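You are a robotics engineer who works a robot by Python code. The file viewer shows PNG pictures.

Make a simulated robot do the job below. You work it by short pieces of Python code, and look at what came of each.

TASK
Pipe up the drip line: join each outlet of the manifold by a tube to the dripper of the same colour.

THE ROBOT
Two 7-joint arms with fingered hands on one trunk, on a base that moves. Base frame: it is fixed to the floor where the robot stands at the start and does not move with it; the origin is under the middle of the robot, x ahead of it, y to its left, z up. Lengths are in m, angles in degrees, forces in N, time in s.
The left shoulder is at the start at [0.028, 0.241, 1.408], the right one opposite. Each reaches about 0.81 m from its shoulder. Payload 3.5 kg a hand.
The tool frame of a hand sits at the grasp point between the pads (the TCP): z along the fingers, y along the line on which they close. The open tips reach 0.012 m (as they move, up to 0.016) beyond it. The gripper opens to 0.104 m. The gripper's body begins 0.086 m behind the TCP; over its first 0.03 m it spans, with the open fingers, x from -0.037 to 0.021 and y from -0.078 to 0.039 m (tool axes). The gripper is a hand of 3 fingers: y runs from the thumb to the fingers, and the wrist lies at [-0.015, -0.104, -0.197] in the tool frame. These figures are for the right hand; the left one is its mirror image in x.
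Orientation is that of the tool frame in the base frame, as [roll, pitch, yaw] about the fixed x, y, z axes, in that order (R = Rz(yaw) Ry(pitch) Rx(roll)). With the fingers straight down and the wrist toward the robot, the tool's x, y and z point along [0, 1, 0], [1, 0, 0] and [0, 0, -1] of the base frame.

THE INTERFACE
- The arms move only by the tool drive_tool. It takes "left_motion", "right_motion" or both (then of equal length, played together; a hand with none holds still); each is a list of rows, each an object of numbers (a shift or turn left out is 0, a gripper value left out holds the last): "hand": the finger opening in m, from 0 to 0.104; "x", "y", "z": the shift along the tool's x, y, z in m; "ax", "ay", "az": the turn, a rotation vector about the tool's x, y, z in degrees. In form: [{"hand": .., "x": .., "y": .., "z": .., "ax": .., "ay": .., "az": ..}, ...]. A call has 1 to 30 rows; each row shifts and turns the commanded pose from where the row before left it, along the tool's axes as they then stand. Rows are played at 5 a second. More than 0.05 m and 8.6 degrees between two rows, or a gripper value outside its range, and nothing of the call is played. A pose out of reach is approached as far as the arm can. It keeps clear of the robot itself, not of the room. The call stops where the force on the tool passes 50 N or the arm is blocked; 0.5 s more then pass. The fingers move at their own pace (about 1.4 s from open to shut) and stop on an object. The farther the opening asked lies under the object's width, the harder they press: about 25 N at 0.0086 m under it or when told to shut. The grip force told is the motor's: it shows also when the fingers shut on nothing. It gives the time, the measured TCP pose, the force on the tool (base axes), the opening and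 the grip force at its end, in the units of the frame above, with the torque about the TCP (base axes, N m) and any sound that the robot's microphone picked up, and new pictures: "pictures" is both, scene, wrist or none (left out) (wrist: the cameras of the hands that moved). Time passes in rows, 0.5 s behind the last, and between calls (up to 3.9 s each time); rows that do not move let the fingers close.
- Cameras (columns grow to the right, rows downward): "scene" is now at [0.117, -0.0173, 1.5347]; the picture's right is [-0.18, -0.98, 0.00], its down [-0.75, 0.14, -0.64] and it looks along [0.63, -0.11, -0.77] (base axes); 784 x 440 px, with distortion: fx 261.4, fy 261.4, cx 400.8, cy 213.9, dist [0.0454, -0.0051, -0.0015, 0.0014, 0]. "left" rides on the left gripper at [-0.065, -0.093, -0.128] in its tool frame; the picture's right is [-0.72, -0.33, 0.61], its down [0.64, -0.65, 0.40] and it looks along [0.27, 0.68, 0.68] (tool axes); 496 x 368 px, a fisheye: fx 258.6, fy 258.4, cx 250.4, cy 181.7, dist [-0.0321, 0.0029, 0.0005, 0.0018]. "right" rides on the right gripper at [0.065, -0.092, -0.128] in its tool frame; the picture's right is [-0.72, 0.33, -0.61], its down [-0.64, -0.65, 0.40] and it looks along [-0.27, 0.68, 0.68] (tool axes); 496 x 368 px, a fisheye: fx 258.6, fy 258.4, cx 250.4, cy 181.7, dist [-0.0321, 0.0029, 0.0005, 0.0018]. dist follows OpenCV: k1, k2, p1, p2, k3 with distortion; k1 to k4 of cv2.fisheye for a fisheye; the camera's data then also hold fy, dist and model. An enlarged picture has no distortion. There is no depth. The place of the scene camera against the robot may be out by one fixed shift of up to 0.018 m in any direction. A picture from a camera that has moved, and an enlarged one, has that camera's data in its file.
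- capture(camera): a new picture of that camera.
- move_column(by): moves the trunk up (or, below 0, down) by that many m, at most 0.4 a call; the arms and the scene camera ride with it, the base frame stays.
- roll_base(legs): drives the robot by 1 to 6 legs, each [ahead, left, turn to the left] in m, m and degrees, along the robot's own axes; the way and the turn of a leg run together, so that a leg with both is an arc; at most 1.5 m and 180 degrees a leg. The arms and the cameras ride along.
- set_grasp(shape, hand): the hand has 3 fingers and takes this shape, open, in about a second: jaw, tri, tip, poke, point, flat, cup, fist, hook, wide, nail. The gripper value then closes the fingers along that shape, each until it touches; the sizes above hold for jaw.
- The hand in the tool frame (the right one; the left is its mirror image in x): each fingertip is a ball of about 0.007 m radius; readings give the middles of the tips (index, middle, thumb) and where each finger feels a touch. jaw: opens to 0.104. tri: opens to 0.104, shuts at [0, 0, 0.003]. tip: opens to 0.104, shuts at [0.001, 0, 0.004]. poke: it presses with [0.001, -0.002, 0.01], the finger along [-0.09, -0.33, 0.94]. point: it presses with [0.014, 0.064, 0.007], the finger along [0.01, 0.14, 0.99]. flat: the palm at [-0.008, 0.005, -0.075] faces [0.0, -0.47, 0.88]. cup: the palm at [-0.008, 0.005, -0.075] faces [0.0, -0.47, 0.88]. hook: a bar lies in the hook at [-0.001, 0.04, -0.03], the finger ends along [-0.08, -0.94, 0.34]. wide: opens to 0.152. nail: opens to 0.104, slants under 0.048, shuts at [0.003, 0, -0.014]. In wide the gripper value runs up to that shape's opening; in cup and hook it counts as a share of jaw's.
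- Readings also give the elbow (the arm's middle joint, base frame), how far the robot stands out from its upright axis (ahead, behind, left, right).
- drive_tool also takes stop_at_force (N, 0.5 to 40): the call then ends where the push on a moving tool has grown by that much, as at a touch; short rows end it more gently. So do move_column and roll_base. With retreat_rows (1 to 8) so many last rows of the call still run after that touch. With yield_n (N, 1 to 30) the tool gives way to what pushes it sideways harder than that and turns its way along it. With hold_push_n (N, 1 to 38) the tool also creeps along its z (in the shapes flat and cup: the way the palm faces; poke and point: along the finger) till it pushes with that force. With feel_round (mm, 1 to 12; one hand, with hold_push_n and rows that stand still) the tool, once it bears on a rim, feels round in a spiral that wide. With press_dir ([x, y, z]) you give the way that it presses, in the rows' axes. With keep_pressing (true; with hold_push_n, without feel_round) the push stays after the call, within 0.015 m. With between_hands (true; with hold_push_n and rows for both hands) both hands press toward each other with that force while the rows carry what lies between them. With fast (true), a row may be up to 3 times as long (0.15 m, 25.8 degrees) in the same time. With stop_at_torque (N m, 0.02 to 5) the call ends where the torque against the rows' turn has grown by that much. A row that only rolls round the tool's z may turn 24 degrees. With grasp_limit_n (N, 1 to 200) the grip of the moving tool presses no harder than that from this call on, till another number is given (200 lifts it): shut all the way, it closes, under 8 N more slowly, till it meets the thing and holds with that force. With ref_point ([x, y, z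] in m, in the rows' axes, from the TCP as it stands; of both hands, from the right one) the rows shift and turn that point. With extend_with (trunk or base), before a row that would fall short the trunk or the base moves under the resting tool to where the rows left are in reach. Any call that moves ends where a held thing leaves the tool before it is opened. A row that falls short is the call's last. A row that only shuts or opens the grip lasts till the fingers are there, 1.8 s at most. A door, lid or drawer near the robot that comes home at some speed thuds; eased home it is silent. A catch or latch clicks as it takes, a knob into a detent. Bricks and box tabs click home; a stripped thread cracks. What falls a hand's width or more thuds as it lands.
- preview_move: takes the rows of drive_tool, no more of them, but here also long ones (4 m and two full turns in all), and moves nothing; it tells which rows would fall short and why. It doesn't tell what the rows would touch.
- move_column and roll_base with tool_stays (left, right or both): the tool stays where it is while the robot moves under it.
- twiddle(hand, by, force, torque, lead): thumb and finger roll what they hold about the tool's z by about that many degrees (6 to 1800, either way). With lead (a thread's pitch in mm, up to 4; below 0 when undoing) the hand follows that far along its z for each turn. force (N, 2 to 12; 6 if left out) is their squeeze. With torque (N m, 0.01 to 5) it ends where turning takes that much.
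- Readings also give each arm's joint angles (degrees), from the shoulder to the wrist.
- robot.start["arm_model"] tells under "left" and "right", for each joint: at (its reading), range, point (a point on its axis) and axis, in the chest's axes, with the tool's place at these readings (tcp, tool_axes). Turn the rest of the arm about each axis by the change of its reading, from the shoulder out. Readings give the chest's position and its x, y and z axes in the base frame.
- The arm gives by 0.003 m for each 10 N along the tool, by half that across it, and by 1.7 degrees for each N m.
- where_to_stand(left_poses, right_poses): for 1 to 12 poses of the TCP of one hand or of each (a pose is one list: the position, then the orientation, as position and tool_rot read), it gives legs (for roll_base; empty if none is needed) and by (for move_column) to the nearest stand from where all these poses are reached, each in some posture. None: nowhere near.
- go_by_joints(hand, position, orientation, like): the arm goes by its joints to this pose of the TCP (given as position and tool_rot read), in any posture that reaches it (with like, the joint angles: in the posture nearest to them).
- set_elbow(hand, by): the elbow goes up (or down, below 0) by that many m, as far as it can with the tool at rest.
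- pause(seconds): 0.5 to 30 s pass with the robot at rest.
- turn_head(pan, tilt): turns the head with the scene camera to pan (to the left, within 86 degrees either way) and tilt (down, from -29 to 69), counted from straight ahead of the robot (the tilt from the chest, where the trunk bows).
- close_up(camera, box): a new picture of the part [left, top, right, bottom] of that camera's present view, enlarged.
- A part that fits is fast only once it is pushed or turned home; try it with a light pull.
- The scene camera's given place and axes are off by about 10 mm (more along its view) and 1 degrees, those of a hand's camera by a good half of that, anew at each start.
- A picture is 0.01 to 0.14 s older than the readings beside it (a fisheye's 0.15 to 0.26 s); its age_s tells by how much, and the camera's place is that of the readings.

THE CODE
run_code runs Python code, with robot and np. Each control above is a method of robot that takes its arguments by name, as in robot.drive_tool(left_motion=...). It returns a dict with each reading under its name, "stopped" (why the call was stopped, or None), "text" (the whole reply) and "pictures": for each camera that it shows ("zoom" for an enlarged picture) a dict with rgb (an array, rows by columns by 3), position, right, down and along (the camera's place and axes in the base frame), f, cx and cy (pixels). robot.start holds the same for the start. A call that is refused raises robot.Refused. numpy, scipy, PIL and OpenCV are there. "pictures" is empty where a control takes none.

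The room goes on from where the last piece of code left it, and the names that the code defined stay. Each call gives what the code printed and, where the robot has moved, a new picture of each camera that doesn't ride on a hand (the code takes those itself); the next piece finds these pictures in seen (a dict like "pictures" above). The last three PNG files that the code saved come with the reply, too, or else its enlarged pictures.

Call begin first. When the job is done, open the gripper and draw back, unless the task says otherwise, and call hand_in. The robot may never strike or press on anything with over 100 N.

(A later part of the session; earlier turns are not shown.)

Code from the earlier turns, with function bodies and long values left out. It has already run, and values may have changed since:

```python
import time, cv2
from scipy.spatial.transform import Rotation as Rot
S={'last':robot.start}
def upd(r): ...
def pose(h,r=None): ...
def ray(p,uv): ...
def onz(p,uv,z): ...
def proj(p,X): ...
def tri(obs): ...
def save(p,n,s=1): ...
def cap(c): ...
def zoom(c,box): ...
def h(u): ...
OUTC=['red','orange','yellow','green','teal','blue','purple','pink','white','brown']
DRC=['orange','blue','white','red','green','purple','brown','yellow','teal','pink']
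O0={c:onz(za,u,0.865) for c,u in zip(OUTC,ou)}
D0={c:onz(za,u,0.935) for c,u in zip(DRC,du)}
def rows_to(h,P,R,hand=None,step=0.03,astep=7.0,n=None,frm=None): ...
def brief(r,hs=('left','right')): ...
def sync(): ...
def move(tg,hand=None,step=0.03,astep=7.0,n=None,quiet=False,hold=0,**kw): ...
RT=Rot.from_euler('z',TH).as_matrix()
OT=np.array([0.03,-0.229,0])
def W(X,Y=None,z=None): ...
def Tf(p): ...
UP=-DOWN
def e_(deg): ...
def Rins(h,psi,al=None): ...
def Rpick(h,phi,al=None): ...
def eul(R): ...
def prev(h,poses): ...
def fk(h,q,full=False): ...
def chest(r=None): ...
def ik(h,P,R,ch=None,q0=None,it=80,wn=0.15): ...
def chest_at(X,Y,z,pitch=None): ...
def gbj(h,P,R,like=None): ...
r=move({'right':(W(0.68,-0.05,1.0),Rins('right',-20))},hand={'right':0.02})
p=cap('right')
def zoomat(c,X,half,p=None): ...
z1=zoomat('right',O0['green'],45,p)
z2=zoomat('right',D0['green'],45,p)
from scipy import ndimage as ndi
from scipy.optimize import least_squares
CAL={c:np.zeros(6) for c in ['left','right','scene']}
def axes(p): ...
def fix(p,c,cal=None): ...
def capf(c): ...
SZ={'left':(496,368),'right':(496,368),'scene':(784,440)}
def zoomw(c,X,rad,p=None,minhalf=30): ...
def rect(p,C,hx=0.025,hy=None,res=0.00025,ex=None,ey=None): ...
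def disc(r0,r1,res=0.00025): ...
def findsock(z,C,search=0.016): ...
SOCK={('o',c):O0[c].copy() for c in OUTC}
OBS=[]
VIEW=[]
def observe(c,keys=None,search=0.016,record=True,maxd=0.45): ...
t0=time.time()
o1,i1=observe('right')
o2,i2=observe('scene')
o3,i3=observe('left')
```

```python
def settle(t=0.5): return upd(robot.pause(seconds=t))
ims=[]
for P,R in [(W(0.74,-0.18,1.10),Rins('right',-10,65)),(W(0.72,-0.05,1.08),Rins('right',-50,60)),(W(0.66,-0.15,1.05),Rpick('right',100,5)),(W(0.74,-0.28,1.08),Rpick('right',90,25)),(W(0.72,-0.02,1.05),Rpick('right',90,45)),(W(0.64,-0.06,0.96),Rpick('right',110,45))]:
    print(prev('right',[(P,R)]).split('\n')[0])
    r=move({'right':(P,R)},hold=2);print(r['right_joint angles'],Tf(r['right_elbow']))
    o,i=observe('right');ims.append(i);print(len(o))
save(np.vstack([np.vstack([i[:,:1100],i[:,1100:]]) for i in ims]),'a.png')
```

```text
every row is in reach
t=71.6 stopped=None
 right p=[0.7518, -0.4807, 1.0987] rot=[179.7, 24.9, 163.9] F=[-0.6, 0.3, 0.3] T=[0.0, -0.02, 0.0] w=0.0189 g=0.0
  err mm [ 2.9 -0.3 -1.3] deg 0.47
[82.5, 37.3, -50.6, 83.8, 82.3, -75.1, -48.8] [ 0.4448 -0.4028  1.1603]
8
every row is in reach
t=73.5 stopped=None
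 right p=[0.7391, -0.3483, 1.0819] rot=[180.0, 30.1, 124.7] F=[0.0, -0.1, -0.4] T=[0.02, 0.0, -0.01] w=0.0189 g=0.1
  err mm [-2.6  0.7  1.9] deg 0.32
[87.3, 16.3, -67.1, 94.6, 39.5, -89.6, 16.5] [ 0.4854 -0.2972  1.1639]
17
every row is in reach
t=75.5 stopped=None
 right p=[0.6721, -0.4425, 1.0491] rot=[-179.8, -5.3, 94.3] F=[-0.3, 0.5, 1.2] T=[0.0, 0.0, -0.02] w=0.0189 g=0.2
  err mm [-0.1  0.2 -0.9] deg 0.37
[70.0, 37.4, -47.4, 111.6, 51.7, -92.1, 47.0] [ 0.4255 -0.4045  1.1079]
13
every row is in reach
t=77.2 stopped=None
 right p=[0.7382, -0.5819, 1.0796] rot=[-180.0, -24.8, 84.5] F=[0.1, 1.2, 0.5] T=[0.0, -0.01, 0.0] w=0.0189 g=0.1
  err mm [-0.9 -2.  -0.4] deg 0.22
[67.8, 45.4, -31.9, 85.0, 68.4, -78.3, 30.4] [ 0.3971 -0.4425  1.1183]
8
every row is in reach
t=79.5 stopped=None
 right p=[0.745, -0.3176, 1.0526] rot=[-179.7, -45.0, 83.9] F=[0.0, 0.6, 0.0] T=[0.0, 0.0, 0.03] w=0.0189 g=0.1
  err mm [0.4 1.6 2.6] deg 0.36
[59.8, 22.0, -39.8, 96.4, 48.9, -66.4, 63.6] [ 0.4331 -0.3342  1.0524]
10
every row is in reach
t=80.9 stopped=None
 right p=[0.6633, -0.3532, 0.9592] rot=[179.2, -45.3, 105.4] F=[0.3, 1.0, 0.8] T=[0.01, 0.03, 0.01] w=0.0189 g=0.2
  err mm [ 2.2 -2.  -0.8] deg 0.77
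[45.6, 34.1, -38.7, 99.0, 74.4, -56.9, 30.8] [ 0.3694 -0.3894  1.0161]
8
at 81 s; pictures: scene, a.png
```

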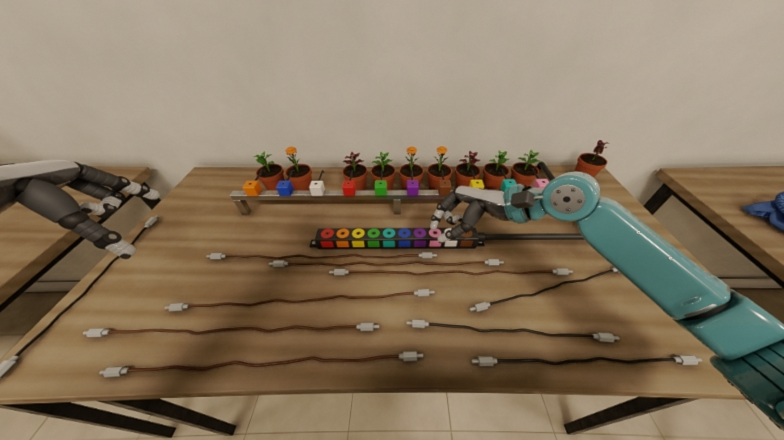

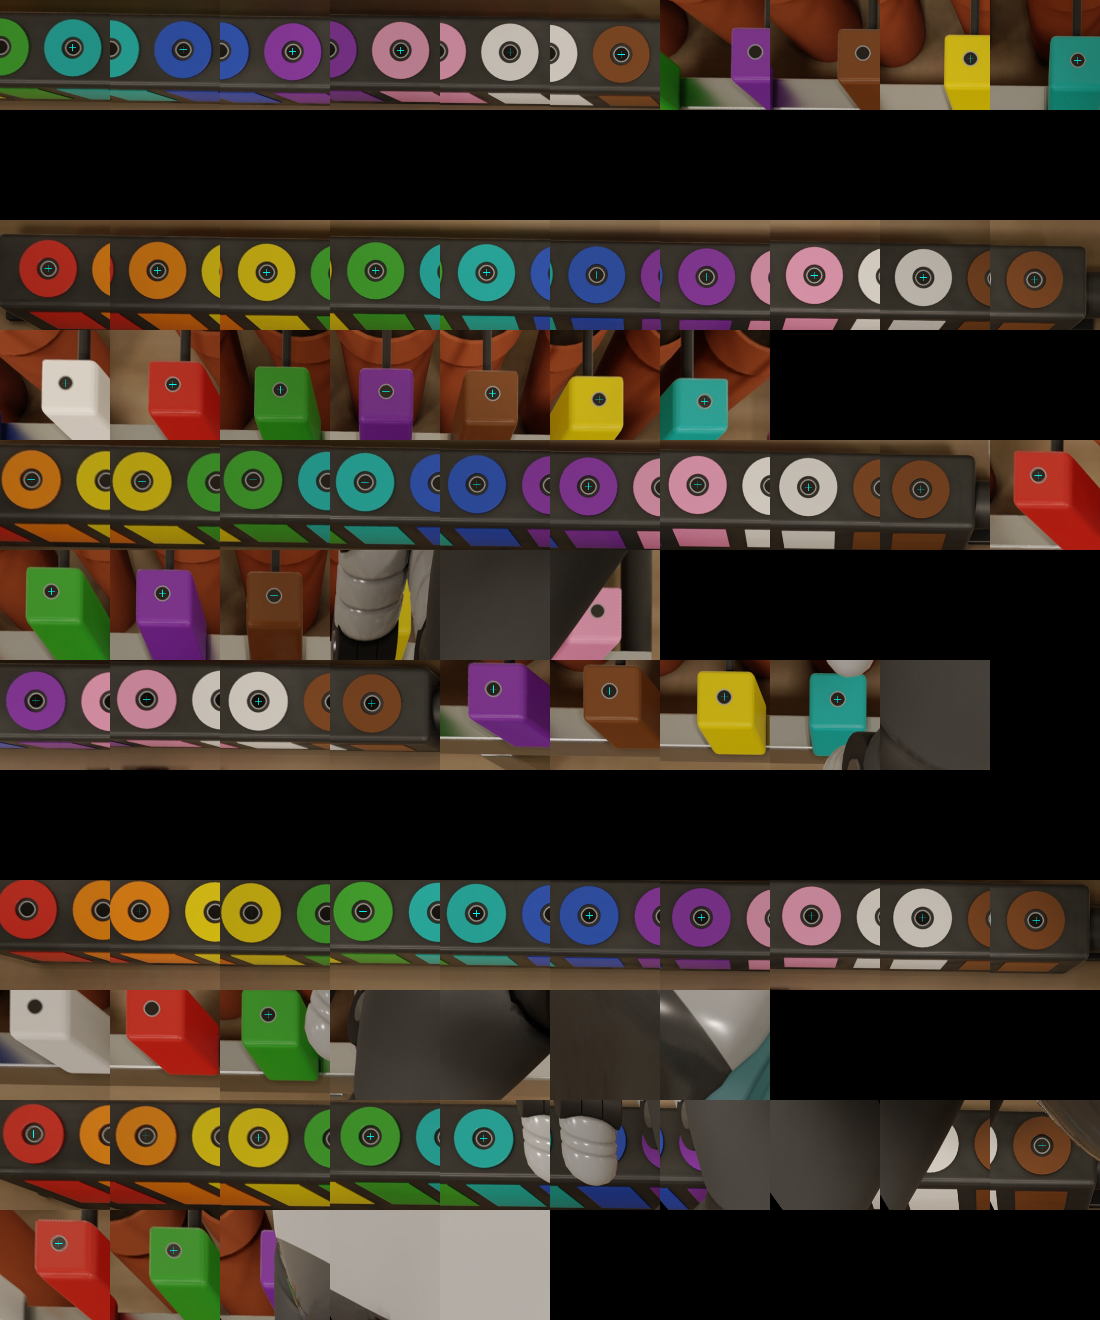

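```python
def adjust(pervie=True,st=0.0005,sr=0.0015,verbose=True):
    keys=list(SOCK);cams=['left','right','scene'];nv=len(VIEW)
    ki=np.array([keys.index(o[2]) for o in OBS]);ci=np.array([cams.index(o[1]) for o in OBS]);vi=np.array([o[0] for o in OBS])
    Ms=np.array([axes(o[3]) for o in OBS]);Ps=np.array([o[3]['position'] for o in OBS])
    nn=np.array([[(o[4][0]-o[3]['cx'])/o[3]['f'],(o[4][1]-o[3]['cy'])/o[3]['f'],1] for o in OBS]);nn/=np.linalg.norm(nn,axis=1,keepdims=True)
    X0=np.array([SOCK[k] for k in keys])
    def un(x): return x[:18].reshape(3,6),x[18:78].reshape(20,3),x[78:].reshape(-1,6)
    def errs(x):
        cal,X,vv=un(x);cc=cal[ci]+(vv[vi] if pervie else 0)
        v=np.einsum('nji,nj->ni',Ms,X[ki]-Ps)-cc[:,:3]
        d=Rot.from_rotvec(cc[:,3:]).apply(nn)
        return v-d*np.linalg.norm(v,axis=1,keepdims=True)
    def f(x):
        cal,X,vv=un(x)
        return np.r_[errs(x).ravel()/0.0002,(cal/np.array([.01]*3+[.02]*3)).ravel(),(X-X0).ravel()/0.03,(vv/np.array([st]*3+[sr]*3)).ravel(),(X[:10,2]-X[:10,2].mean())/0.0001,(X[10:,2]-X[10:,2].mean())/0.0001]
    x0=np.r_[np.ravel([CAL[c] for c in cams]),X0.ravel(),np.zeros(nv*6 if pervie else 0)]
    s=least_squares(f,x0,loss='soft_l1',f_scale=2,x_scale=1e-3);cal,X,vv=un(s.x)
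    for c,v in zip(cams,cal): CAL[c]=v
    for k,v in zip(keys,X): SOCK[k]=v
    e=np.linalg.norm(errs(s.x),axis=1)
    if verbose:
        for c in cams: print(c,(CAL[c][:3]*1000).round(1),np.degrees(CAL[c][3:]).round(2))
        for v in range(nv):
            if (vi==v).any(): print(v,VIEW[v][0],(vi==v).sum(),'rms %.2f max %.2f'%(np.sqrt((e[vi==v]**2).mean())*1000,e[vi==v].max()*1000),*( [(vv[v,:3]*1000).round(1),np.degrees(vv[v,3:]).round(2)] if pervie else []))
        print('z',X[:10,2].mean(),X[10:,2].mean())
adjust(False)
PARK={'right':(W(0.56,-0.40,1.08),Rpick('right',70,30)),'left':(W(0.56,0.40,1.08),Rpick('left',-70,30))}
r=move({'right':(W(0.62,-0.1,1.05),Rpick('right',100,40))},quiet=True)
r=move({'right':PARK['right']},hold=2)
o,i=observe('scene');ims=[i]
for P,R in [(W(0.68,0.12,1.02),Rins('left',20)),(W(0.74,0.25,1.10),Rins('left',10,65)),(W(0.72,0.10,1.08),Rins('left',50,60)),(W(0.66,0.2,1.05),Rpick('left',-100,5)),(W(0.74,0.33,1.08),Rpick('left',-90,25)),(W(0.72,0.08,1.05),Rpick('left',-90,45)),(W(0.64,0.12,0.96),Rpick('left',-110,45))]:
    print(prev('left',[(P,R)]).split('\n')[0])
    r=move({'left':(P,R)},hand={'left':0.02},hold=2,quiet=True);print(r['left_joint angles'],Tf(r['left_elbow']))
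    o,i=observe('left',search=0.017);ims.append(i);print(len(o))
adjust(False);adjust(True)
for k in SOCK: print(k,Tf(SOCK[k]))
```

```text
left [0. 0. 0.] [0. 0. 0.]
right [3.2 0.7 7. ] [-0.18  0.68 -0.15]
scene [-17.3  -3.1  -4. ] [0.29 0.52 0.76]
0 right 10 rms 1.74 max 2.54
1 scene 15 rms 0.08 max 0.17
3 right 8 rms 0.54 max 0.71
4 right 17 rms 0.41 max 0.57
5 right 13 rms 0.22 max 0.31
6 right 8 rms 0.41 max 0.56
7 right 10 rms 0.59 max 1.02
8 right 8 rms 0.59 max 0.82
z 0.8585939147767363 0.9230233321213259
t=85.3 stopped=None
 right p=[0.5493, -0.68, 1.0792] rot=[180.0, -30.0, 64.1] F=[0.2, -0.2, -0.8] T=[-0.01, 0.01, 0.0] w=0.0189 g=0.0
  err mm [ 1.   1.7 -0.8] deg 0.3
every row is in reach
[-50.6, 147.0, 45.3, 117.4, 34.4, -32.1, 40.2] [0.4245 0.3916 1.3279]
14
every row is in reach
[-55.7, 131.8, 61.3, 81.3, 131.0, -45.9, -70.5] [0.394  0.4494 1.2952]
9
left hand would fall short: row 1 (row 1: joint 1, 2 at its end (1 is at the shoulder); short by 0.028 m and 7.0 degrees; another posture of the arm reaches the last pose; with extend_with the robot looks for a place from which the rows are in reach)
[-65.6, 146.8, 78.5, 100.8, 63.5, -60.7, 21.4] [0.4521 0.3859 1.2786]
16
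every row is in reach
[-51.3, 130.2, 57.6, 112.0, 76.6, -48.9, 60.5] [0.3821 0.4571 1.3042]
11
every row is in reach
[-53.4, 122.9, 54.2, 80.2, 120.3, -40.3, 18.6] [0.3624 0.4859 1.2806]
8
every row is in reach
[-58.3, 143.8, 49.0, 97.4, 71.7, -9.8, 98.6] [0.4329 0.4059 1.2978]
12
every row is in reach
[-57.7, 145.7, 25.3, 98.5, 57.0, 22.0, 99.0] [0.4362 0.401  1.2909]
8
left [ 2.9 -0.4  4.8] [-0.3   0.05  0.25]
right [4.4 0.9 6.9] [-0.24  0.54 -0.13]
scene [-17.1  -3.2  -2.5] [0.35 0.62 0.81]
0 right 10 rms 1.43 max 1.94
1 scene 15 rms 0.08 max 0.15
3 right 8 rms 1.32 max 1.80
4 right 17 rms 0.64 max 0.89
5 right 13 rms 0.45 max 0.56
6 right 8 rms 0.67 max 0.89
7 right 10 rms 0.44 max 0.77
8 right 8 rms 1.76 max 1.92
9 scene 19 rms 0.12 max 0.28
10 left 14 rms 0.65 max 0.78
11 left 9 rms 0.87 max 1.28
12 left 16 rms 2.91 max 4.25
13 left 11 rms 0.51 max 0.82
14 left 8 rms 0.35 max 0.56
15 left 12 rms 1.07 max 1.59
16 left 8 rms 0.90 max 1.20
z 0.8610941097843867 0.9251978481068225
left [2.6 0.4 4.3] [-0.24  0.03  0.12]
right [4.3 1.2 6.8] [-0.13  0.54 -0.23]
scene [-14.2  -1.5  -3. ] [0.5  0.36 0.78]
0 right 10 rms 0.06 max 0.08 [-0.8  0.5  0.3] [-0.08 -0.09 -0.06]
1 scene 15 rms 0.04 max 0.11 [-0.  0. -0.] [ 0. -0.  0.]
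3 right 8 rms 0.10 max 0.17 [ 0.7 -0.5 -0.7] [ 0.1   0.01 -0.02]
4 right 17 rms 0.05 max 0.08 [ 0.3  0.3 -0.1] [-0.06  0.07  0.06]
5 right 13 rms 0.06 max 0.09 [0.5 0.  0. ] [0.01 0.03 0.05]
6 right 8 rms 0.09 max 0.15 [-0.5 -0.1  0.3] [ 0.01 -0.04  0.01]
7 right 10 rms 0.04 max 0.07 [-0.   0.4  0.3] [-0.05 -0.01 -0.05]
8 right 8 rms 0.13 max 0.20 [-0.2 -0.9 -0.2] [0.08 0.02 0.01]
9 scene 19 rms 0.05 max 0.12 [-0. -0.  0.] [0. 0. 0.]
10 left 14 rms 0.04 max 0.08 [ 0.3  0.1 -0.5] [0.04 0.08 0.06]
11 left 9 rms 0.06 max 0.10 [0.7 0.1 0.1] [-0.07  0.06 -0.09]
12 left 16 rms 0.06 max 0.11 [-2.6 -0.6 -1.9] [ 0.04 -0.12 -0.09]
13 left 11 rms 0.06 max 0.08 [0.4 0.1 0.3] [0.   0.03 0.08]
14 left 8 rms 0.06 max 0.08 [-0.2 -0.1  0.3] [ 0.   -0.05  0.  ]
15 left 12 rms 0.07 max 0.14 [-0.3  0.   1. ] [ 0.01 -0.09  0.03]
16 left 8 rms 0.05 max 0.09 [ 0.2  0.4 -0.1] [-0.03  0.07  0.01]
z 0.860777326953869 0.9253934713455128
('o', 'red') [0.7285 0.193  0.8608]
('o', 'orange') [0.728  0.155  0.8608]
('o', 'yellow') [0.7275 0.117  0.8608]
('o', 'green') [0.7271 0.0791 0.8608]
('o', 'teal') [0.7266 0.0411 0.8608]
('o', 'blue') [0.7261 0.0032 0.8608]
('o', 'purple') [ 0.7256 -0.0347  0.8608]
('o', 'pink') [ 0.7251 -0.0727  0.8608]
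('o', 'white') [ 0.7247 -0.1106  0.8607]
('o', 'brown') [ 0.7242 -0.1486  0.8608]
('d', 'orange') [0.8462 0.3983 0.9254]
('d', 'blue') [0.8451 0.3143 0.9254]
('d', 'white') [0.844  0.2304 0.9254]
('d', 'red') [0.8428 0.1465 0.9254]
('d', 'green') [0.8418 0.0626 0.9254]
('d', 'purple') [ 0.8407 -0.0212  0.9254]
('d', 'brown') [ 0.8396 -0.1051  0.9254]
('d', 'yellow') [ 0.8384 -0.189   0.9254]
('d', 'teal') [ 0.8373 -0.2728  0.9254]
('d', 'pink') [ 0.8219 -0.3434  0.9254]
at 102 s; pictures: scene, 361_zoom.png, 362_zoom.png, 363_zoom.png
```

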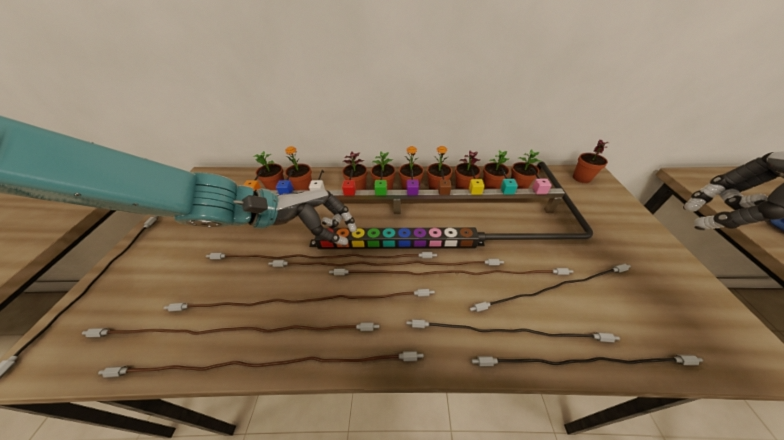

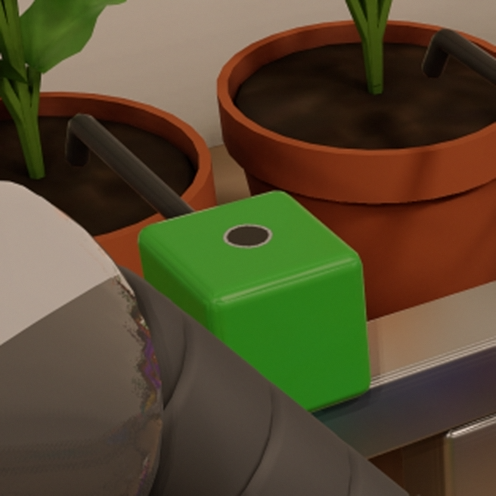

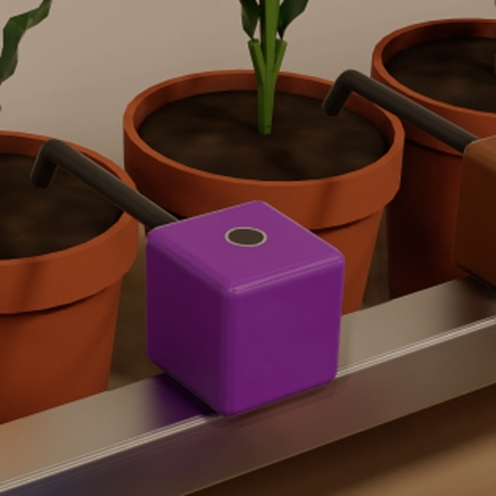

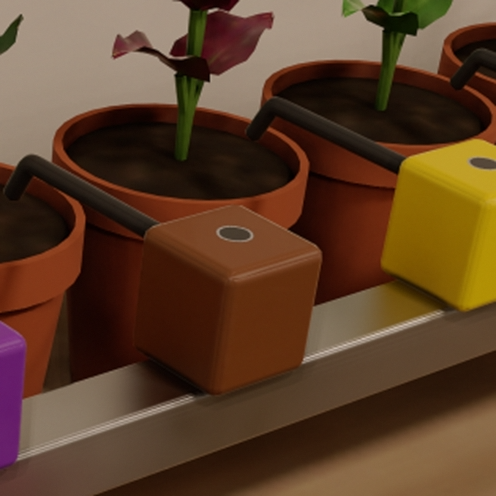

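```python
SOCK[('d','pink')]=2*SOCK[('d','teal')]-SOCK[('d','yellow')]
r=move({'left':(W(0.60,0.28,1.10),Rpick('left',-90,35))},quiet=True)
q,e,m,el=ik('left',*PARK['left'],q0=[30,45,-20,90,0,-40,0]);print(q,e,m,Tf(el))
r=gbj('left',*PARK['left'],q)
ps=capf('scene')
ZT=0.825
pl_px={'b1L':(216,256),'b1R':(428,255),'b2L':(279,264),'b2R':(494,262),'b3L':(339,272),'b3R':(563,271),'b4L':(177,307),'b4R':(424,293),'b5L':(96,333),'b5R':(367,327),'b6L':(114,372),'b6R':(410,356),'k1L':(482,307),'k1R':(621,268),'k2L':(418,324),'k2R':(605,337),'k3L':(485,361),'k3R':(687,360),'k4F':(151,222),'k4N':(8,366)}
PL={k:onz(ps,u,ZT+0.007) for k,u in pl_px.items()}
for k in PL: print(k,Tf(PL[k]))
C=PL['k1L']
r=move({'right':(C+W(0,0,0.07)-OT+RT@np.array([0.03,-0.03,0]),Rpick('right',90,45))},hand={'right':0.03},hold=3);print(r['right_joint angles'])
zA=zoomw('right',C,0.04);zS=zoomw('scene',C,0.04,minhalf=20)
save(zA,'a.png',2);save(zS,'b.png',1)
```

```text
[ -7.9728  66.9335  39.9222 123.5953  77.3912 -75.1522  49.961 ] 1.0709141291971806e-16 20.40471853224568 [0.1887 0.5268 1.1026]
t=106.4 stopped=None
 left p=[0.6264, 0.1145, 1.0803] rot=[179.8, 30.0, 104.2] F=[0.0, 0.5, -0.1] T=[0.02, 0.0, -0.01] w=0.0191 g=0.0 [-7.2, 66.5, 39.0, 123.8, 76.7, -75.3, 50.0] [0.188  0.5276 1.1032]
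b1L [0.6878 0.4537 0.832 ]
b1R [ 0.6791 -0.0529  0.832 ]
b2L [0.6608 0.2983 0.832 ]
b2R [ 0.6565 -0.2053  0.832 ]
b3L [0.6355 0.155  0.832 ]
b3R [ 0.6304 -0.3516  0.832 ]
b4L [0.5621 0.4686 0.832 ]
b4R [ 0.5796 -0.0352  0.832 ]
b5L [0.5162 0.5848 0.832 ]
b5R [0.5102 0.0813 0.832 ]
b6L [0.4495 0.5032 0.832 ]
b6R [0.4578 0.0001 0.832 ]
k1L [ 0.5471 -0.1509  0.832 ]
k1R [ 0.6373 -0.4812  0.832 ]
k2L [ 0.5142 -0.018   0.832 ]
k2R [ 0.4888 -0.3613  0.832 ]
k3L [ 0.4486 -0.1318  0.832 ]
k3R [ 0.4519 -0.4754  0.832 ]
k4F [0.8044 0.6748 0.832 ]
k4N [0.4662 0.6845 0.832 ]
t=109.3 stopped=None
 right p=[0.5882, -0.4647, 0.9033] rot=[179.7, -44.7, 84.7] F=[0.6, -0.7, 0.8] T=[-0.01, 0.01, 0.02] w=0.0281 g=0.0
  err mm [1.5 0.6 1.3] deg 0.38
[24.8, 64.9, -41.4, 119.1, 57.8, -28.6, 59.4]
at 109 s; pictures: scene, a.png, b.png
```

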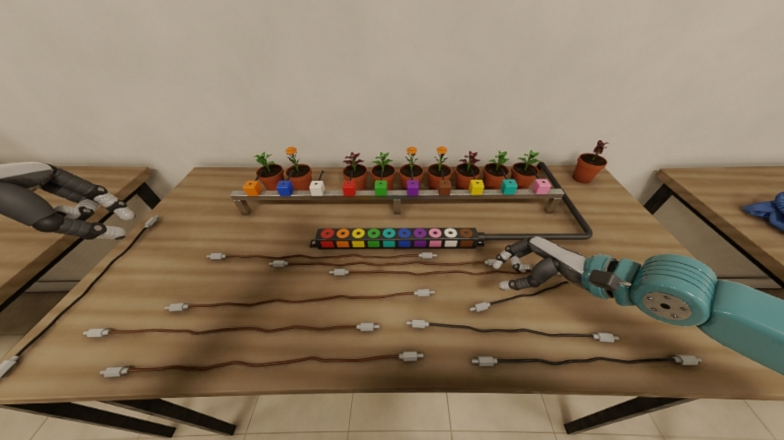

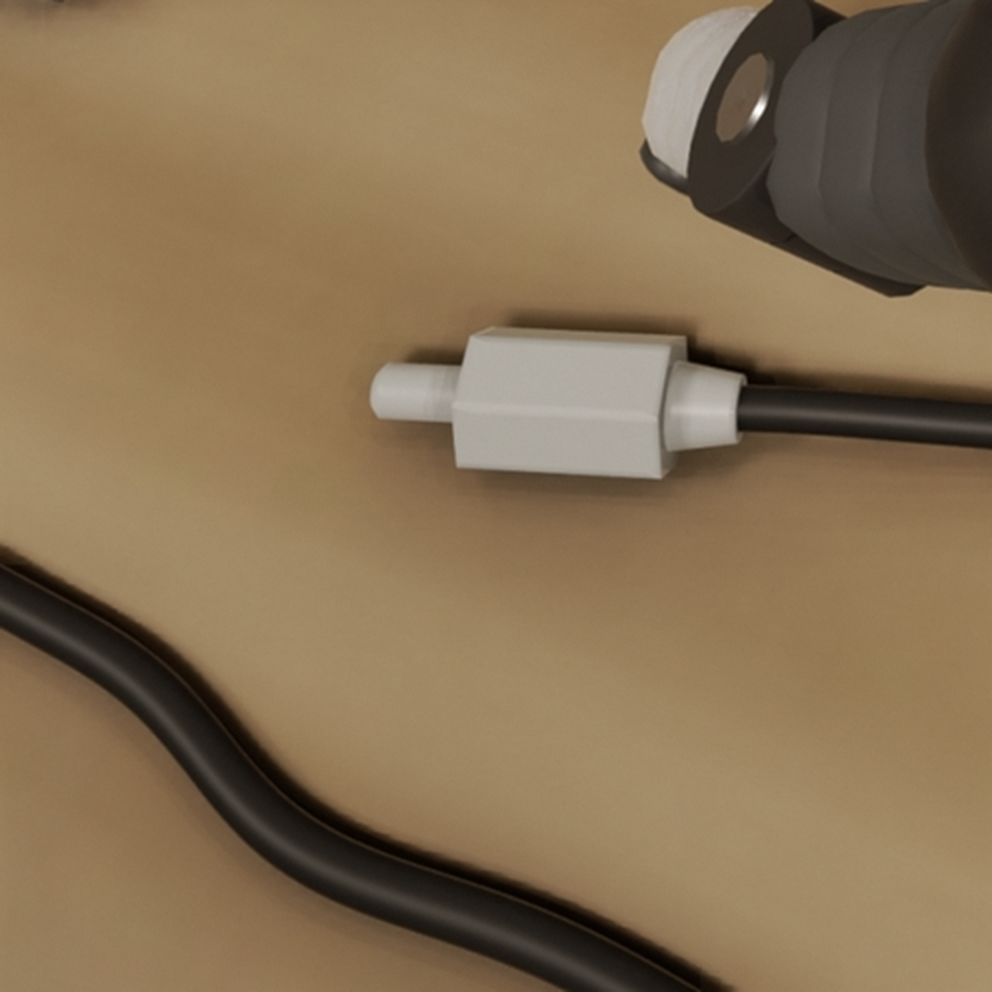

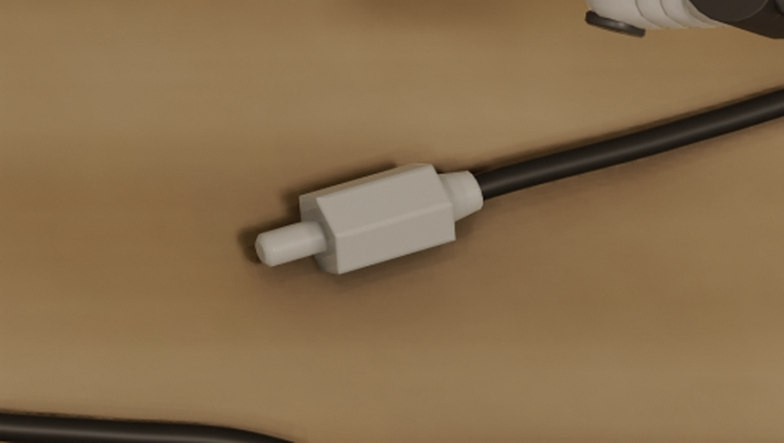

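```python
pts={'fr':((470,336),(317,196)),'fu':((452,408),(338,236)),'fl':((457,466),(338,273)),'rr':((671,346),(433,164)),'ru':((658,417),(452,204)),'rl':((661,478),(455,239)),'ff':((492,327),(300,196)),'tip':((373,391),(260,250)),'cone':((741,409),(478,188))}
Q={}
for k,(a,b) in pts.items():
    X,e=tri([(zA,h(a)),(zS,b)]);Q[k]=X;print(k,Tf(X),np.round(e,4))
ax_=Q['fu']-Q['ru']+Q['fr']-Q['rr'];ax_/=np.linalg.norm(ax_);print(ax_@RT)
sd=np.cross(UP,ax_);c0=(Q['fu']+Q['ff'])/2
for k in Q: print(k,(np.array([ax_,sd,UP])@(Q[k]-c0)*1000).round(1))
```

```text
fr [ 0.551  -0.1374  0.8336] [0.0006 0.0006]
fu [ 0.5432 -0.1396  0.8336] [0.0006 0.0006]
fl [ 0.5397 -0.1402  0.8262] [0.0005 0.0005]
rr [ 0.5571 -0.1606  0.8334] [0.0005 0.0005]
ru [ 0.5496 -0.1624  0.8328] [0.0004 0.0004]
rl [ 0.5457 -0.1635  0.8264] [0.0005 0.0005]
ff [ 0.5547 -0.1363  0.8265] [0.0004 0.0004]
tip [ 0.5438 -0.1265  0.827 ] [0.0007 0.0007]
cone [ 0.5548 -0.1697  0.8282] [0.0005 0.0005]
[-0.2629  0.9646  0.0212]
fr [ 0.1 -2.1  3.6]
fu [-0.   6.   3.5]
fl [ 0.1  9.6 -3.9]
rr [-23.9  -1.9   3.4]
ru [-23.7   5.8   2.7]
rl [-23.9   9.9  -3.6]
ff [ 0.  -6.  -3.5]
tip [12.3  2.  -3.1]
cone [-32.2   2.7  -1.9]
at 109 s; pictures: none, as the robot has not moved
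```

```python
ZT=0.8195;ZP=ZT+0.007
def _ring(r,s,n,ph=0): a=np.arange(n)*2*np.pi/n+ph;return np.c_[np.full(n,s),r*np.cos(a),r*np.sin(a)]
PARTS=[np.vstack([_ring(0.00808,0.012,6),_ring(0.00808,-0.012,6)]),
       np.vstack([_ring(0.003,0.012,24),_ring(0.003,0.0228,24),_ring(0.0018,0.024,24)]),
       np.vstack([_ring(0.0048,-0.012,24),_ring(0.0038,-0.020,24)])]
def plugR(a,roll=0):
    a=np.array(a,float)/np.linalg.norm(a);s=np.cross(UP,a) if abs(a[2])<0.9 else np.cross(e_(0),a);s/=np.linalg.norm(s)
    return np.stack([a,s,np.cross(a,s)],1)@Rot.from_rotvec([roll,0,0]).as_matrix()
def silh(p,C,R,ds=3.0):
    Us=[proj(p,C+P@R.T) for P in PARTS];Hs=[cv2.convexHull(U.astype(np.float32),returnPoints=False).ravel() for U in Us];out=[]
    for i,(P,U,H) in enumerate(zip(PARTS,Us,Hs)):
        cen=U[H].mean(0)
        for a,b in zip(H,np.roll(H,-1)):
            L=np.linalg.norm(U[b]-U[a])
            if L<0.3: continue
            n=np.array([U[b][1]-U[a][1],U[a][0]-U[b][0]])/L
            if n@(U[a]-cen)<0:n=-n
            k=max(1,int(L/ds))
            for t in (np.arange(k)+.5)/k:
                u=U[a]+t*(U[b]-U[a])
                if any(cv2.pointPolygonTest(Us[j][Hs[j]].astype(np.float32),(float(u[0]+n[0]),float(u[1]+n[1])),False)>=0 for j in range(3) if j!=i): continue
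                out.append(np.r_[P[a]+t*(P[b]-P[a]),u,n,i,min(1,L/ds)])
    return np.array(out)
def gmap(p):
    if 'g' not in p:
        f=cv2.GaussianBlur(p['rgb'].astype(np.float32),(0,0),0.8);mx=f.max(2);mn=f.min(2);sat=(mx-mn)/(mx+1)
        p['g']=np.clip((0.30-sat)/0.14,0,1)*np.clip((mn-55)/40,0,1)
        p['b']=mn
    return p['g']
def samp(im,u): return ndi.map_coordinates(im,[u[...,1],u[...,0]],order=1,mode='nearest')
def fitplug(views,C,R,free='xyzab r',ranges=(3,2,1.2,0.8,0.6,0.5),prior=None,verbose=True):
    """edge fit; ranges in mm. free: 'table' (x,y,yaw) or all six"""
    C=np.array(C,float);R=R.copy();C0=C.copy();R0=R.copy()
    for rg in ranges:
        data=[]
        for p in views:
            g=gmap(p);ppm=p['f']/abs((C-p['position'])@p['along'])/1000;s=silh(p,C,R,ds=max(2,0.5*ppm))
            t=np.arange(-rg*ppm,rg*ppm+.01,0.5);u=s[:,None,3:5]+t[None,:,None]*s[:,None,5:7];n=s[:,None,5:7]
            gi=samp(g,u-2.5*n)*samp(g,u-max(4,0.8*ppm)*n);go=samp(g,u+2.5*n)
            db=samp(p['b'],u-1.0*n)-samp(p['b'],u+1.0*n)
            sc=db*gi*(1.15-go)*(1-0.3*np.abs(t)/t.max());j=sc.argmax(1);ii=np.arange(len(s));ok=(sc[ii,j]>7)&(j>0)&(j<len(t)-1)
            H_,W_=g.shape;uu=u[ii,j];ok&=(uu[:,0]>3)&(uu[:,1]>3)&(uu[:,0]<W_-4)&(uu[:,1]<H_-4)
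            data.append((p,s[ok],uu[ok],ppm,ok.mean()))
        def up(x):
            if free=='table': return C+[x[0],x[1],0],Rot.from_rotvec([0,0,x[2]*50]).as_matrix()@R
            return C+x[:3],R@Rot.from_rotvec(x[3:]*50).as_matrix()
        def f(x):
            c,r_=up(x);res=[((proj(p,c+s[:,:3]@r_.T).reshape(-1,2)-uu)*s[:,5:7]).sum(1)/ppm*np.sqrt(s[:,8]) for p,s,uu,ppm,_ in data if len(s)]
            res.append((c-C0)*1000*0.02);res.append(np.degrees(Rot.from_matrix(R0.T@r_).as_rotvec())*0.004)
            if prior: res.append(prior(c,r_))
            return np.concatenate(res)
        so=least_squares(f,np.zeros(3 if free=='table' else 6),loss='cauchy',f_scale=max(0.12,rg*0.15),x_scale=1e-3,diff_step=None,max_nfev=25);C,R=up(so.x)
    info=[(round(d[4],2),len(d[1])) for d in data];rms=np.median(np.abs(f(np.zeros(len(so.x)))))
    if verbose: print('fit',info,'med res mm %.3f'%rms)
    return C,R,info
def overlay(p,C,R,size=None,marks=()):
    im=p['rgb'].copy();s=silh(p,C,R,ds=4)
    for u in s[:,3:5]: cv2.circle(im,(int(round(u[0]*4)),int(round(u[1]*4))),3,(255,0,0),-1,cv2.LINE_AA,2)
    for m in marks:
        u=proj(p,m);cv2.drawMarker(im,(int(round(u[0])),int(round(u[1]))),(0,255,255),cv2.MARKER_CROSS,16)
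    return im
def tile(ims,hh=496):
    return np.hstack([cv2.resize(i,(int(i.shape[1]*hh/i.shape[0]),hh),interpolation=cv2.INTER_AREA if i.shape[0]>hh else cv2.INTER_CUBIC) for i in ims])
def az(a): a=np.array(a)@RT;return np.degrees(np.arctan2(a[1],a[0]))
def initplug(p,C,phi,search=0.02):
    """grey blob on the table near C; phi: rough way the tip points"""
    im,G=rect(p,np.r_[C[:2],ZP+0.001],0.05,res=0.0005);q={'rgb':im};g=gmap(q)>0.5
    lab,n=ndi.label(ndi.binary_opening(g,iterations=2));best=None
    for i in range(1,n+1):
        m=lab==i;A=m.sum()*0.25
        if 300<A<1100:
            c=G[m].mean(0);d=np.linalg.norm(c[:2]-C[:2])
            if d<search and(best is None or d<best[0]): best=(d,c,m)
    if best is None: return None
    _,c,m=best;w,v=np.linalg.eigh(np.cov(G[m][:,:2].T));a=np.r_[v[:,1],0]
    if a@e_(phi)<0:a=-a
    return np.r_[c[:2],ZP],plugR(a)
t0=time.time()
c,R=initplug(zA,PL['k1L'],90);print(Tf(c),az(R[:,0]))
for v in ([zA],[zS]):
    c1,R1,_=fitplug(v,c,R,'table');print(Tf(c1),az(R1[:,0]))
c2,R2,_=fitplug([zA,zS],c,R,'all');print(Tf(c2),az(R2[:,0]),R2[2],time.time()-t0)
save(tile([overlay(zA,c2,R2),overlay(zS,c2,R2)]),'a.png')
```

```text
[ 0.5489 -0.1495  0.8265] 103.91272212503043
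fit [(np.float64(0.8), 178)] med res mm 0.024
[ 0.5498 -0.15    0.8265] 105.05254443045959
fit [(np.float64(0.6), 128)] med res mm 0.032
[ 0.5508 -0.1496  0.8265] 105.27081651963815
fit [(np.float64(0.82), 184), (np.float64(0.3), 63)] med res mm 0.029
[ 0.5498 -0.1499  0.8262] 105.03998366134925 [0.0091 0.0704 0.9975] 1.0990684032440186
at 109 s; pictures: a.png
```

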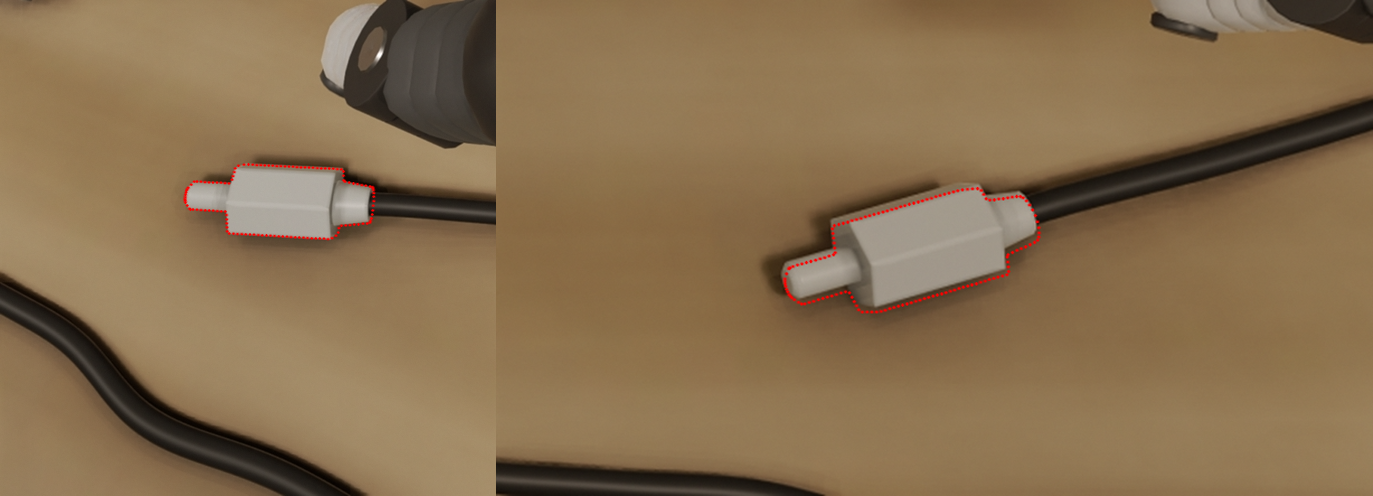

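```python
PIN=np.array([0,-0.0005,0.003])
def precise(h,P,R,tol=0.0005,atol=0.35,it=4,quiet=True,**kw):
    for i in range(it):
        p,Rm=pose(h);e=np.linalg.norm(p-P);a=np.degrees(Rot.from_matrix(R.T@Rm).magnitude())
        if not quiet: print('   ',((p-P)*1000).round(1),round(a,2))
        if e<tol and a<atol: break
        r=move({h:(P,R)},quiet=True,step=0.015,astep=4,hold=1,**kw)
        if r['stopped']: break
    p,Rm=pose(h);return (p-P)*1000
C=c1*0+np.array(fitplug([zA],c,R,'table')[0]);phi=105.05
Rg=Rpick('right',phi);Pg=C-Rg@PIN
r=move({'right':(Pg+[0,0,0.025],Rg)},hand={'right':0.032},hold=1)
print(precise('right',Pg+[0,0,0.014],Rg,quiet=False))
z=zoomw('right',C,0.035);c3,R3,_=fitplug([z],C,plugR(e_(phi)),'table');print(Tf(c3),az(R3[:,0]))
c4,R4,_=fitplug([z],C,plugR(e_(phi)),'all');print(Tf(c4),az(R4[:,0]),R4[2])
zs=zoomw('scene',C,0.05,minhalf=20)
save(tile([overlay(z,c3,R3),zs['rgb']]),'a.png');print(S['last']['right_fingertips'])
```

```text
fit [(np.float64(0.8), 178)] med res mm 0.024
t=110.4 stopped=None
 right p=[0.5612, -0.4368, 0.8528] rot=[179.9, -50.1, 99.6] F=[-1.0, 0.4, 0.4] T=[0.01, 0.01, -0.03] w=0.0309 g=0.1
  err mm [-2.2 -2.7 -0.6] deg 0.14
    [-2.2 -2.7 10.4] 0.14
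    [-0.1  1.6  0.2] 0.12
    [-1.1 -0.5 -0.4] 0.12
    [ 1.5 -0.1  0.4] 0.12
[-0.0151 -1.481   0.1716]
fit [(np.float64(0.5), 104)] med res mm 0.004
[ 0.5488 -0.1506  0.8265] 104.38033843049571
fit [(np.float64(0.52), 109)] med res mm 0.023
[ 0.5504 -0.1483  0.8231] 105.66166923913879 [0.0257 0.0144 0.9996]
[[-0.0001, 0.0229, 0.0046], [-0.0089, -0.004, -0.0463], [0.0003, -0.0235, 0.0024]]
at 113 s; pictures: scene, a.png
```

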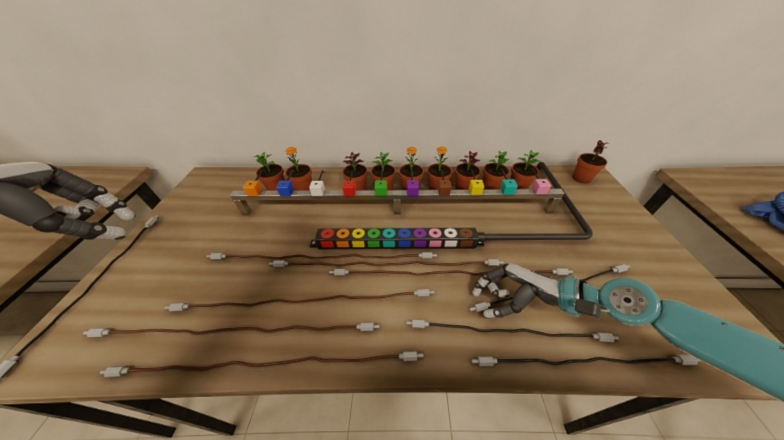

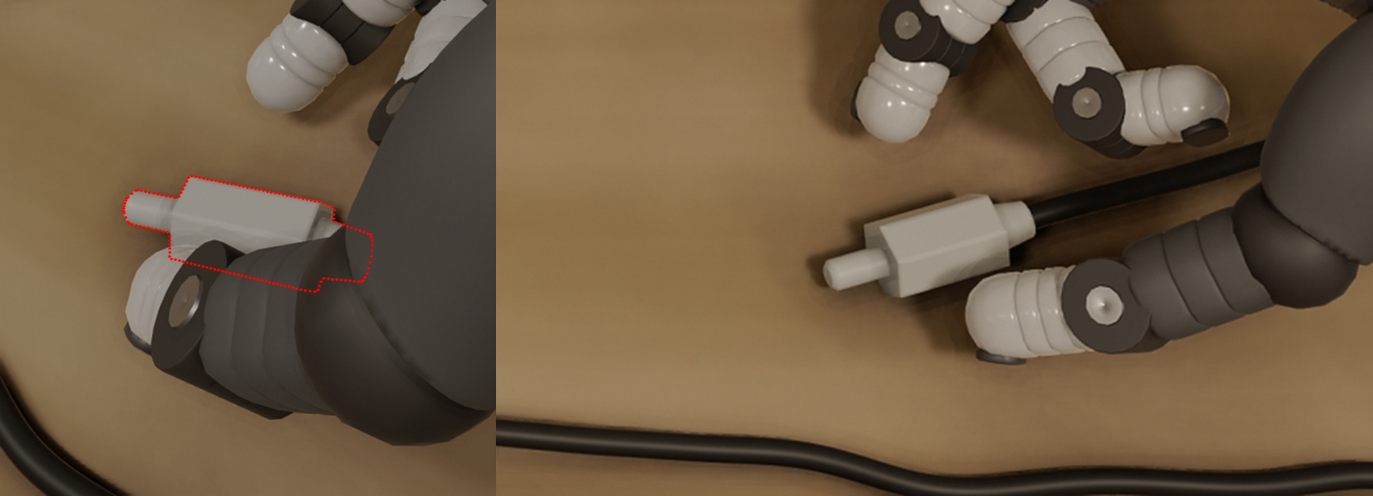

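```python
sync()
def blend(h,pred,k):
    p,R=pose(h);rv=Rot.from_matrix(pred[1].T@R).as_rotvec()
    if np.linalg.norm(p-pred[0])>0.005 or np.degrees(np.linalg.norm(rv))>1.5: k=1
    S['cmd'][h]=(pred[0]+k*(p-pred[0]),pred[1]@Rot.from_rotvec(k*rv).as_matrix())
def extra(r):
    known=('t:','left_position','right_position','left_tool','right_tool','left_wrist','right_wrist','left_grip','right_grip','left_grasp_f','right_grasp_f','left_shape','right_shape','left_fingertips','right_fingertips','left_joint','right_joint','left_elbow','right_elbow','left joints allow','right joints allow','trunk travel','robot x','stands out','chest ','head pan')
    return [l for l in r['text'].split('\n') if not l.startswith(known)]
def move(tg,hand=None,step=0.03,astep=7.0,n=None,quiet=False,hold=0,k=None,**kw):
    hand=hand or {};frm={h_:S['cmd'][h_] for h_ in tg}
    if n is None: n=max(len(rows_to(h_,*tg[h_],step=step,astep=astep,frm=frm[h_])) for h_ in tg)
    rows={h_:rows_to(h_,*tg[h_],hand=hand.get(h_),n=n,frm=frm[h_])+[{'x':0.0}]*hold for h_ in tg}
    n+=hold;ex=[]
    for i in range(0,n,30):
        r=upd(robot.drive_tool(**{h_+'_motion':rows[h_][i:i+30] for h_ in tg},**kw));ex+=extra(r)
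        if r['stopped']: break
    for h_ in tg:
        L=np.linalg.norm(tg[h_][0]-frm[h_][0])+0.2*Rot.from_matrix(frm[h_][1].T@tg[h_][1]).magnitude()
        blend(h_,(np.array(tg[h_][0],float),tg[h_][1]),1 if (r['stopped'] or 'hold_push_n' in kw) else (k if k is not None else min(0.6,0.2+2*L)))
    err={h_:(pose(h_)[0]-tg[h_][0])*1000 for h_ in tg}
    if not quiet or r['stopped'] or max(np.linalg.norm(e) for e in err.values())>5:
        print(brief(r,tuple(tg)),'err',*[e.round(1) for e in err.values()],ex)
    elif [l for l in ex if 'touch' not in l]: print(ex)
    return r
def shift(h,d,**kw):
    P,R=S['cmd'][h];return move({h:(P+np.array(d,float),R)},**kw)
def grip(h,w,**kw):
    r=upd(robot.drive_tool(**{h+'_motion':[{'hand':float(w)},{'x':0.0}]},**kw));print(brief(r,(h,)),r[h+'_fingertips'],extra(r));return r
S['cmd']['right']=(Pg+[0,0,0.014],Rg)
r=move({'right':(Pg+[0,0,0.006],Rg)},step=0.004,stop_at_force=2.5)
r=move({'right':(Pg+[0,0,-0.004],Rg)},step=0.001,stop_at_force=2.0)
print(Pg, pose('right')[0]-Pg,r['right_fingertips'])
z=zoomw('right',C,0.035);zs=zoomw('scene',C,0.05,minhalf=20)
save(tile([overlay(z,c3,R3),zs['rgb']]),'a.png')
```

```text
t=113.7 stopped=None
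 right p=[0.5627, -0.4332, 0.834] rot=[179.9, -50.1, 99.5] F=[-0.3, 1.7, 0.3] T=[-0.01, -0.02, -0.02] w=0.0309 g=0.1 err [-0.7  0.9 -0.4] []
t=115.4 stopped=stopped in row 6 (right hand): the force on the tool changed by as much as was asked; the commanded pose now lies on the row's line, as far along as the tool got
 right p=[0.5637, -0.4339, 0.8331] rot=[179.9, -50.1, 99.5] F=[-0.1, 1.0, 0.7] T=[-0.01, 0.01, 0.0] w=0.0338 g=0.0 err [0.3 0.2 8.7] ['right_touch: [-, -, [-0.006, -0.0252, 0.0107]]', "stopped in row 6 (right hand): the force on the tool changed by as much as was asked; the commanded pose now lies on the row's line, as far along as the tool got"]
[ 0.5634 -0.4341  0.8284] [0.0003 0.0002 0.0047] [[-0.0001, 0.0229, 0.0046], [-0.0089, -0.004, -0.0463], [-0.0001, -0.0243, 0.002]]
at 115 s; pictures: scene, a.png
```

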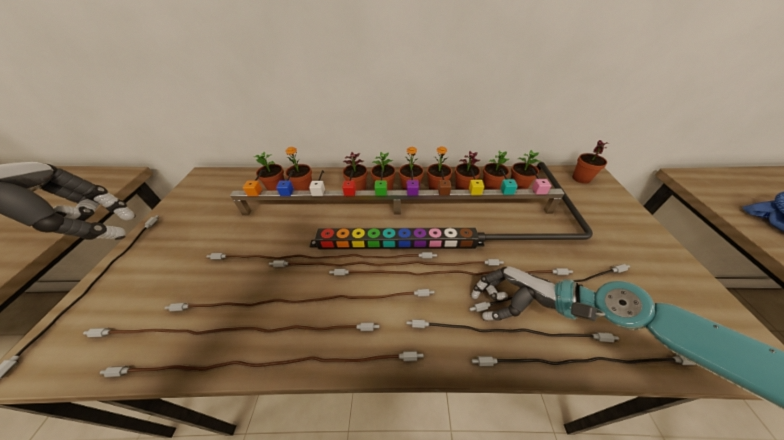

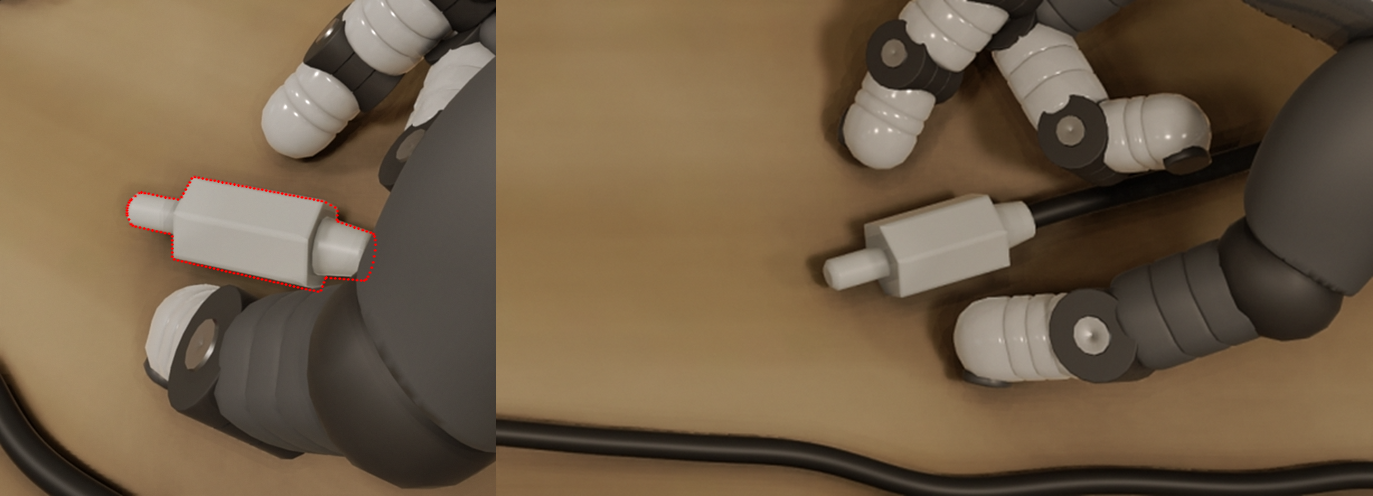

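```python
ZT=0.8203;ZP=ZT+0.007
r=grip('right',0.0)
z=zoomw('right',C,0.035);zs=zoomw('scene',C,0.05,minhalf=20)
ims=[overlay(z,c3,R3),zs['rgb']]
r=shift('right',[0,0,0.03],step=0.008,hold=1);print(r['right_fingertips'])
C2=C+[0,0,0.03]
z=zoomw('right',C2,0.035);zs=zoomw('scene',C2,0.05,minhalf=20)
save(np.vstack([tile(ims),tile([z['rgb'],zs['rgb']])]),'a.png')
```

```text
t=117.5 stopped=None
 right p=[0.5639, -0.4343, 0.8326] rot=[179.9, -50.1, 99.5] F=[0.3, -0.1, 2.7] T=[-0.02, 0.01, 0.01] w=0.0091 g=24.6 [[0.0015, 0.0066, 0.0037], [-0.0088, -0.0025, -0.0526], [0.0013, -0.0142, 0.0019]] ['left_mean force: [-0.01, 0.1, 0.05]', 'right_mean force: [-0.11, 0.0, 1.1]', 'right_touch: [[-0.0001, 0.0041, 0.0036], -, [-0.0016, -0.0099, 0.0041]]']
t=118.7 stopped=stopped in row 4 (right hand): the held thing left the tool; the commanded pose is now the measured one
 right p=[0.5646, -0.4341, 0.8472] rot=[179.9, -50.1, 99.5] F=[0.3, -0.1, 0.5] T=[-0.05, 0.02, 0.01] w=0.0002 g=14.5 err [  0.9  -0.2 -15.9] ['stopped in row 4 (right hand): the held thing left the tool; the commanded pose is now the measured one']
[[0.0006, 0.005, 0.0042], [-0.0089, -0.0043, -0.0475], [-0.0002, -0.0076, 0.0029]]
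at 119 s; pictures: scene, a.png
```

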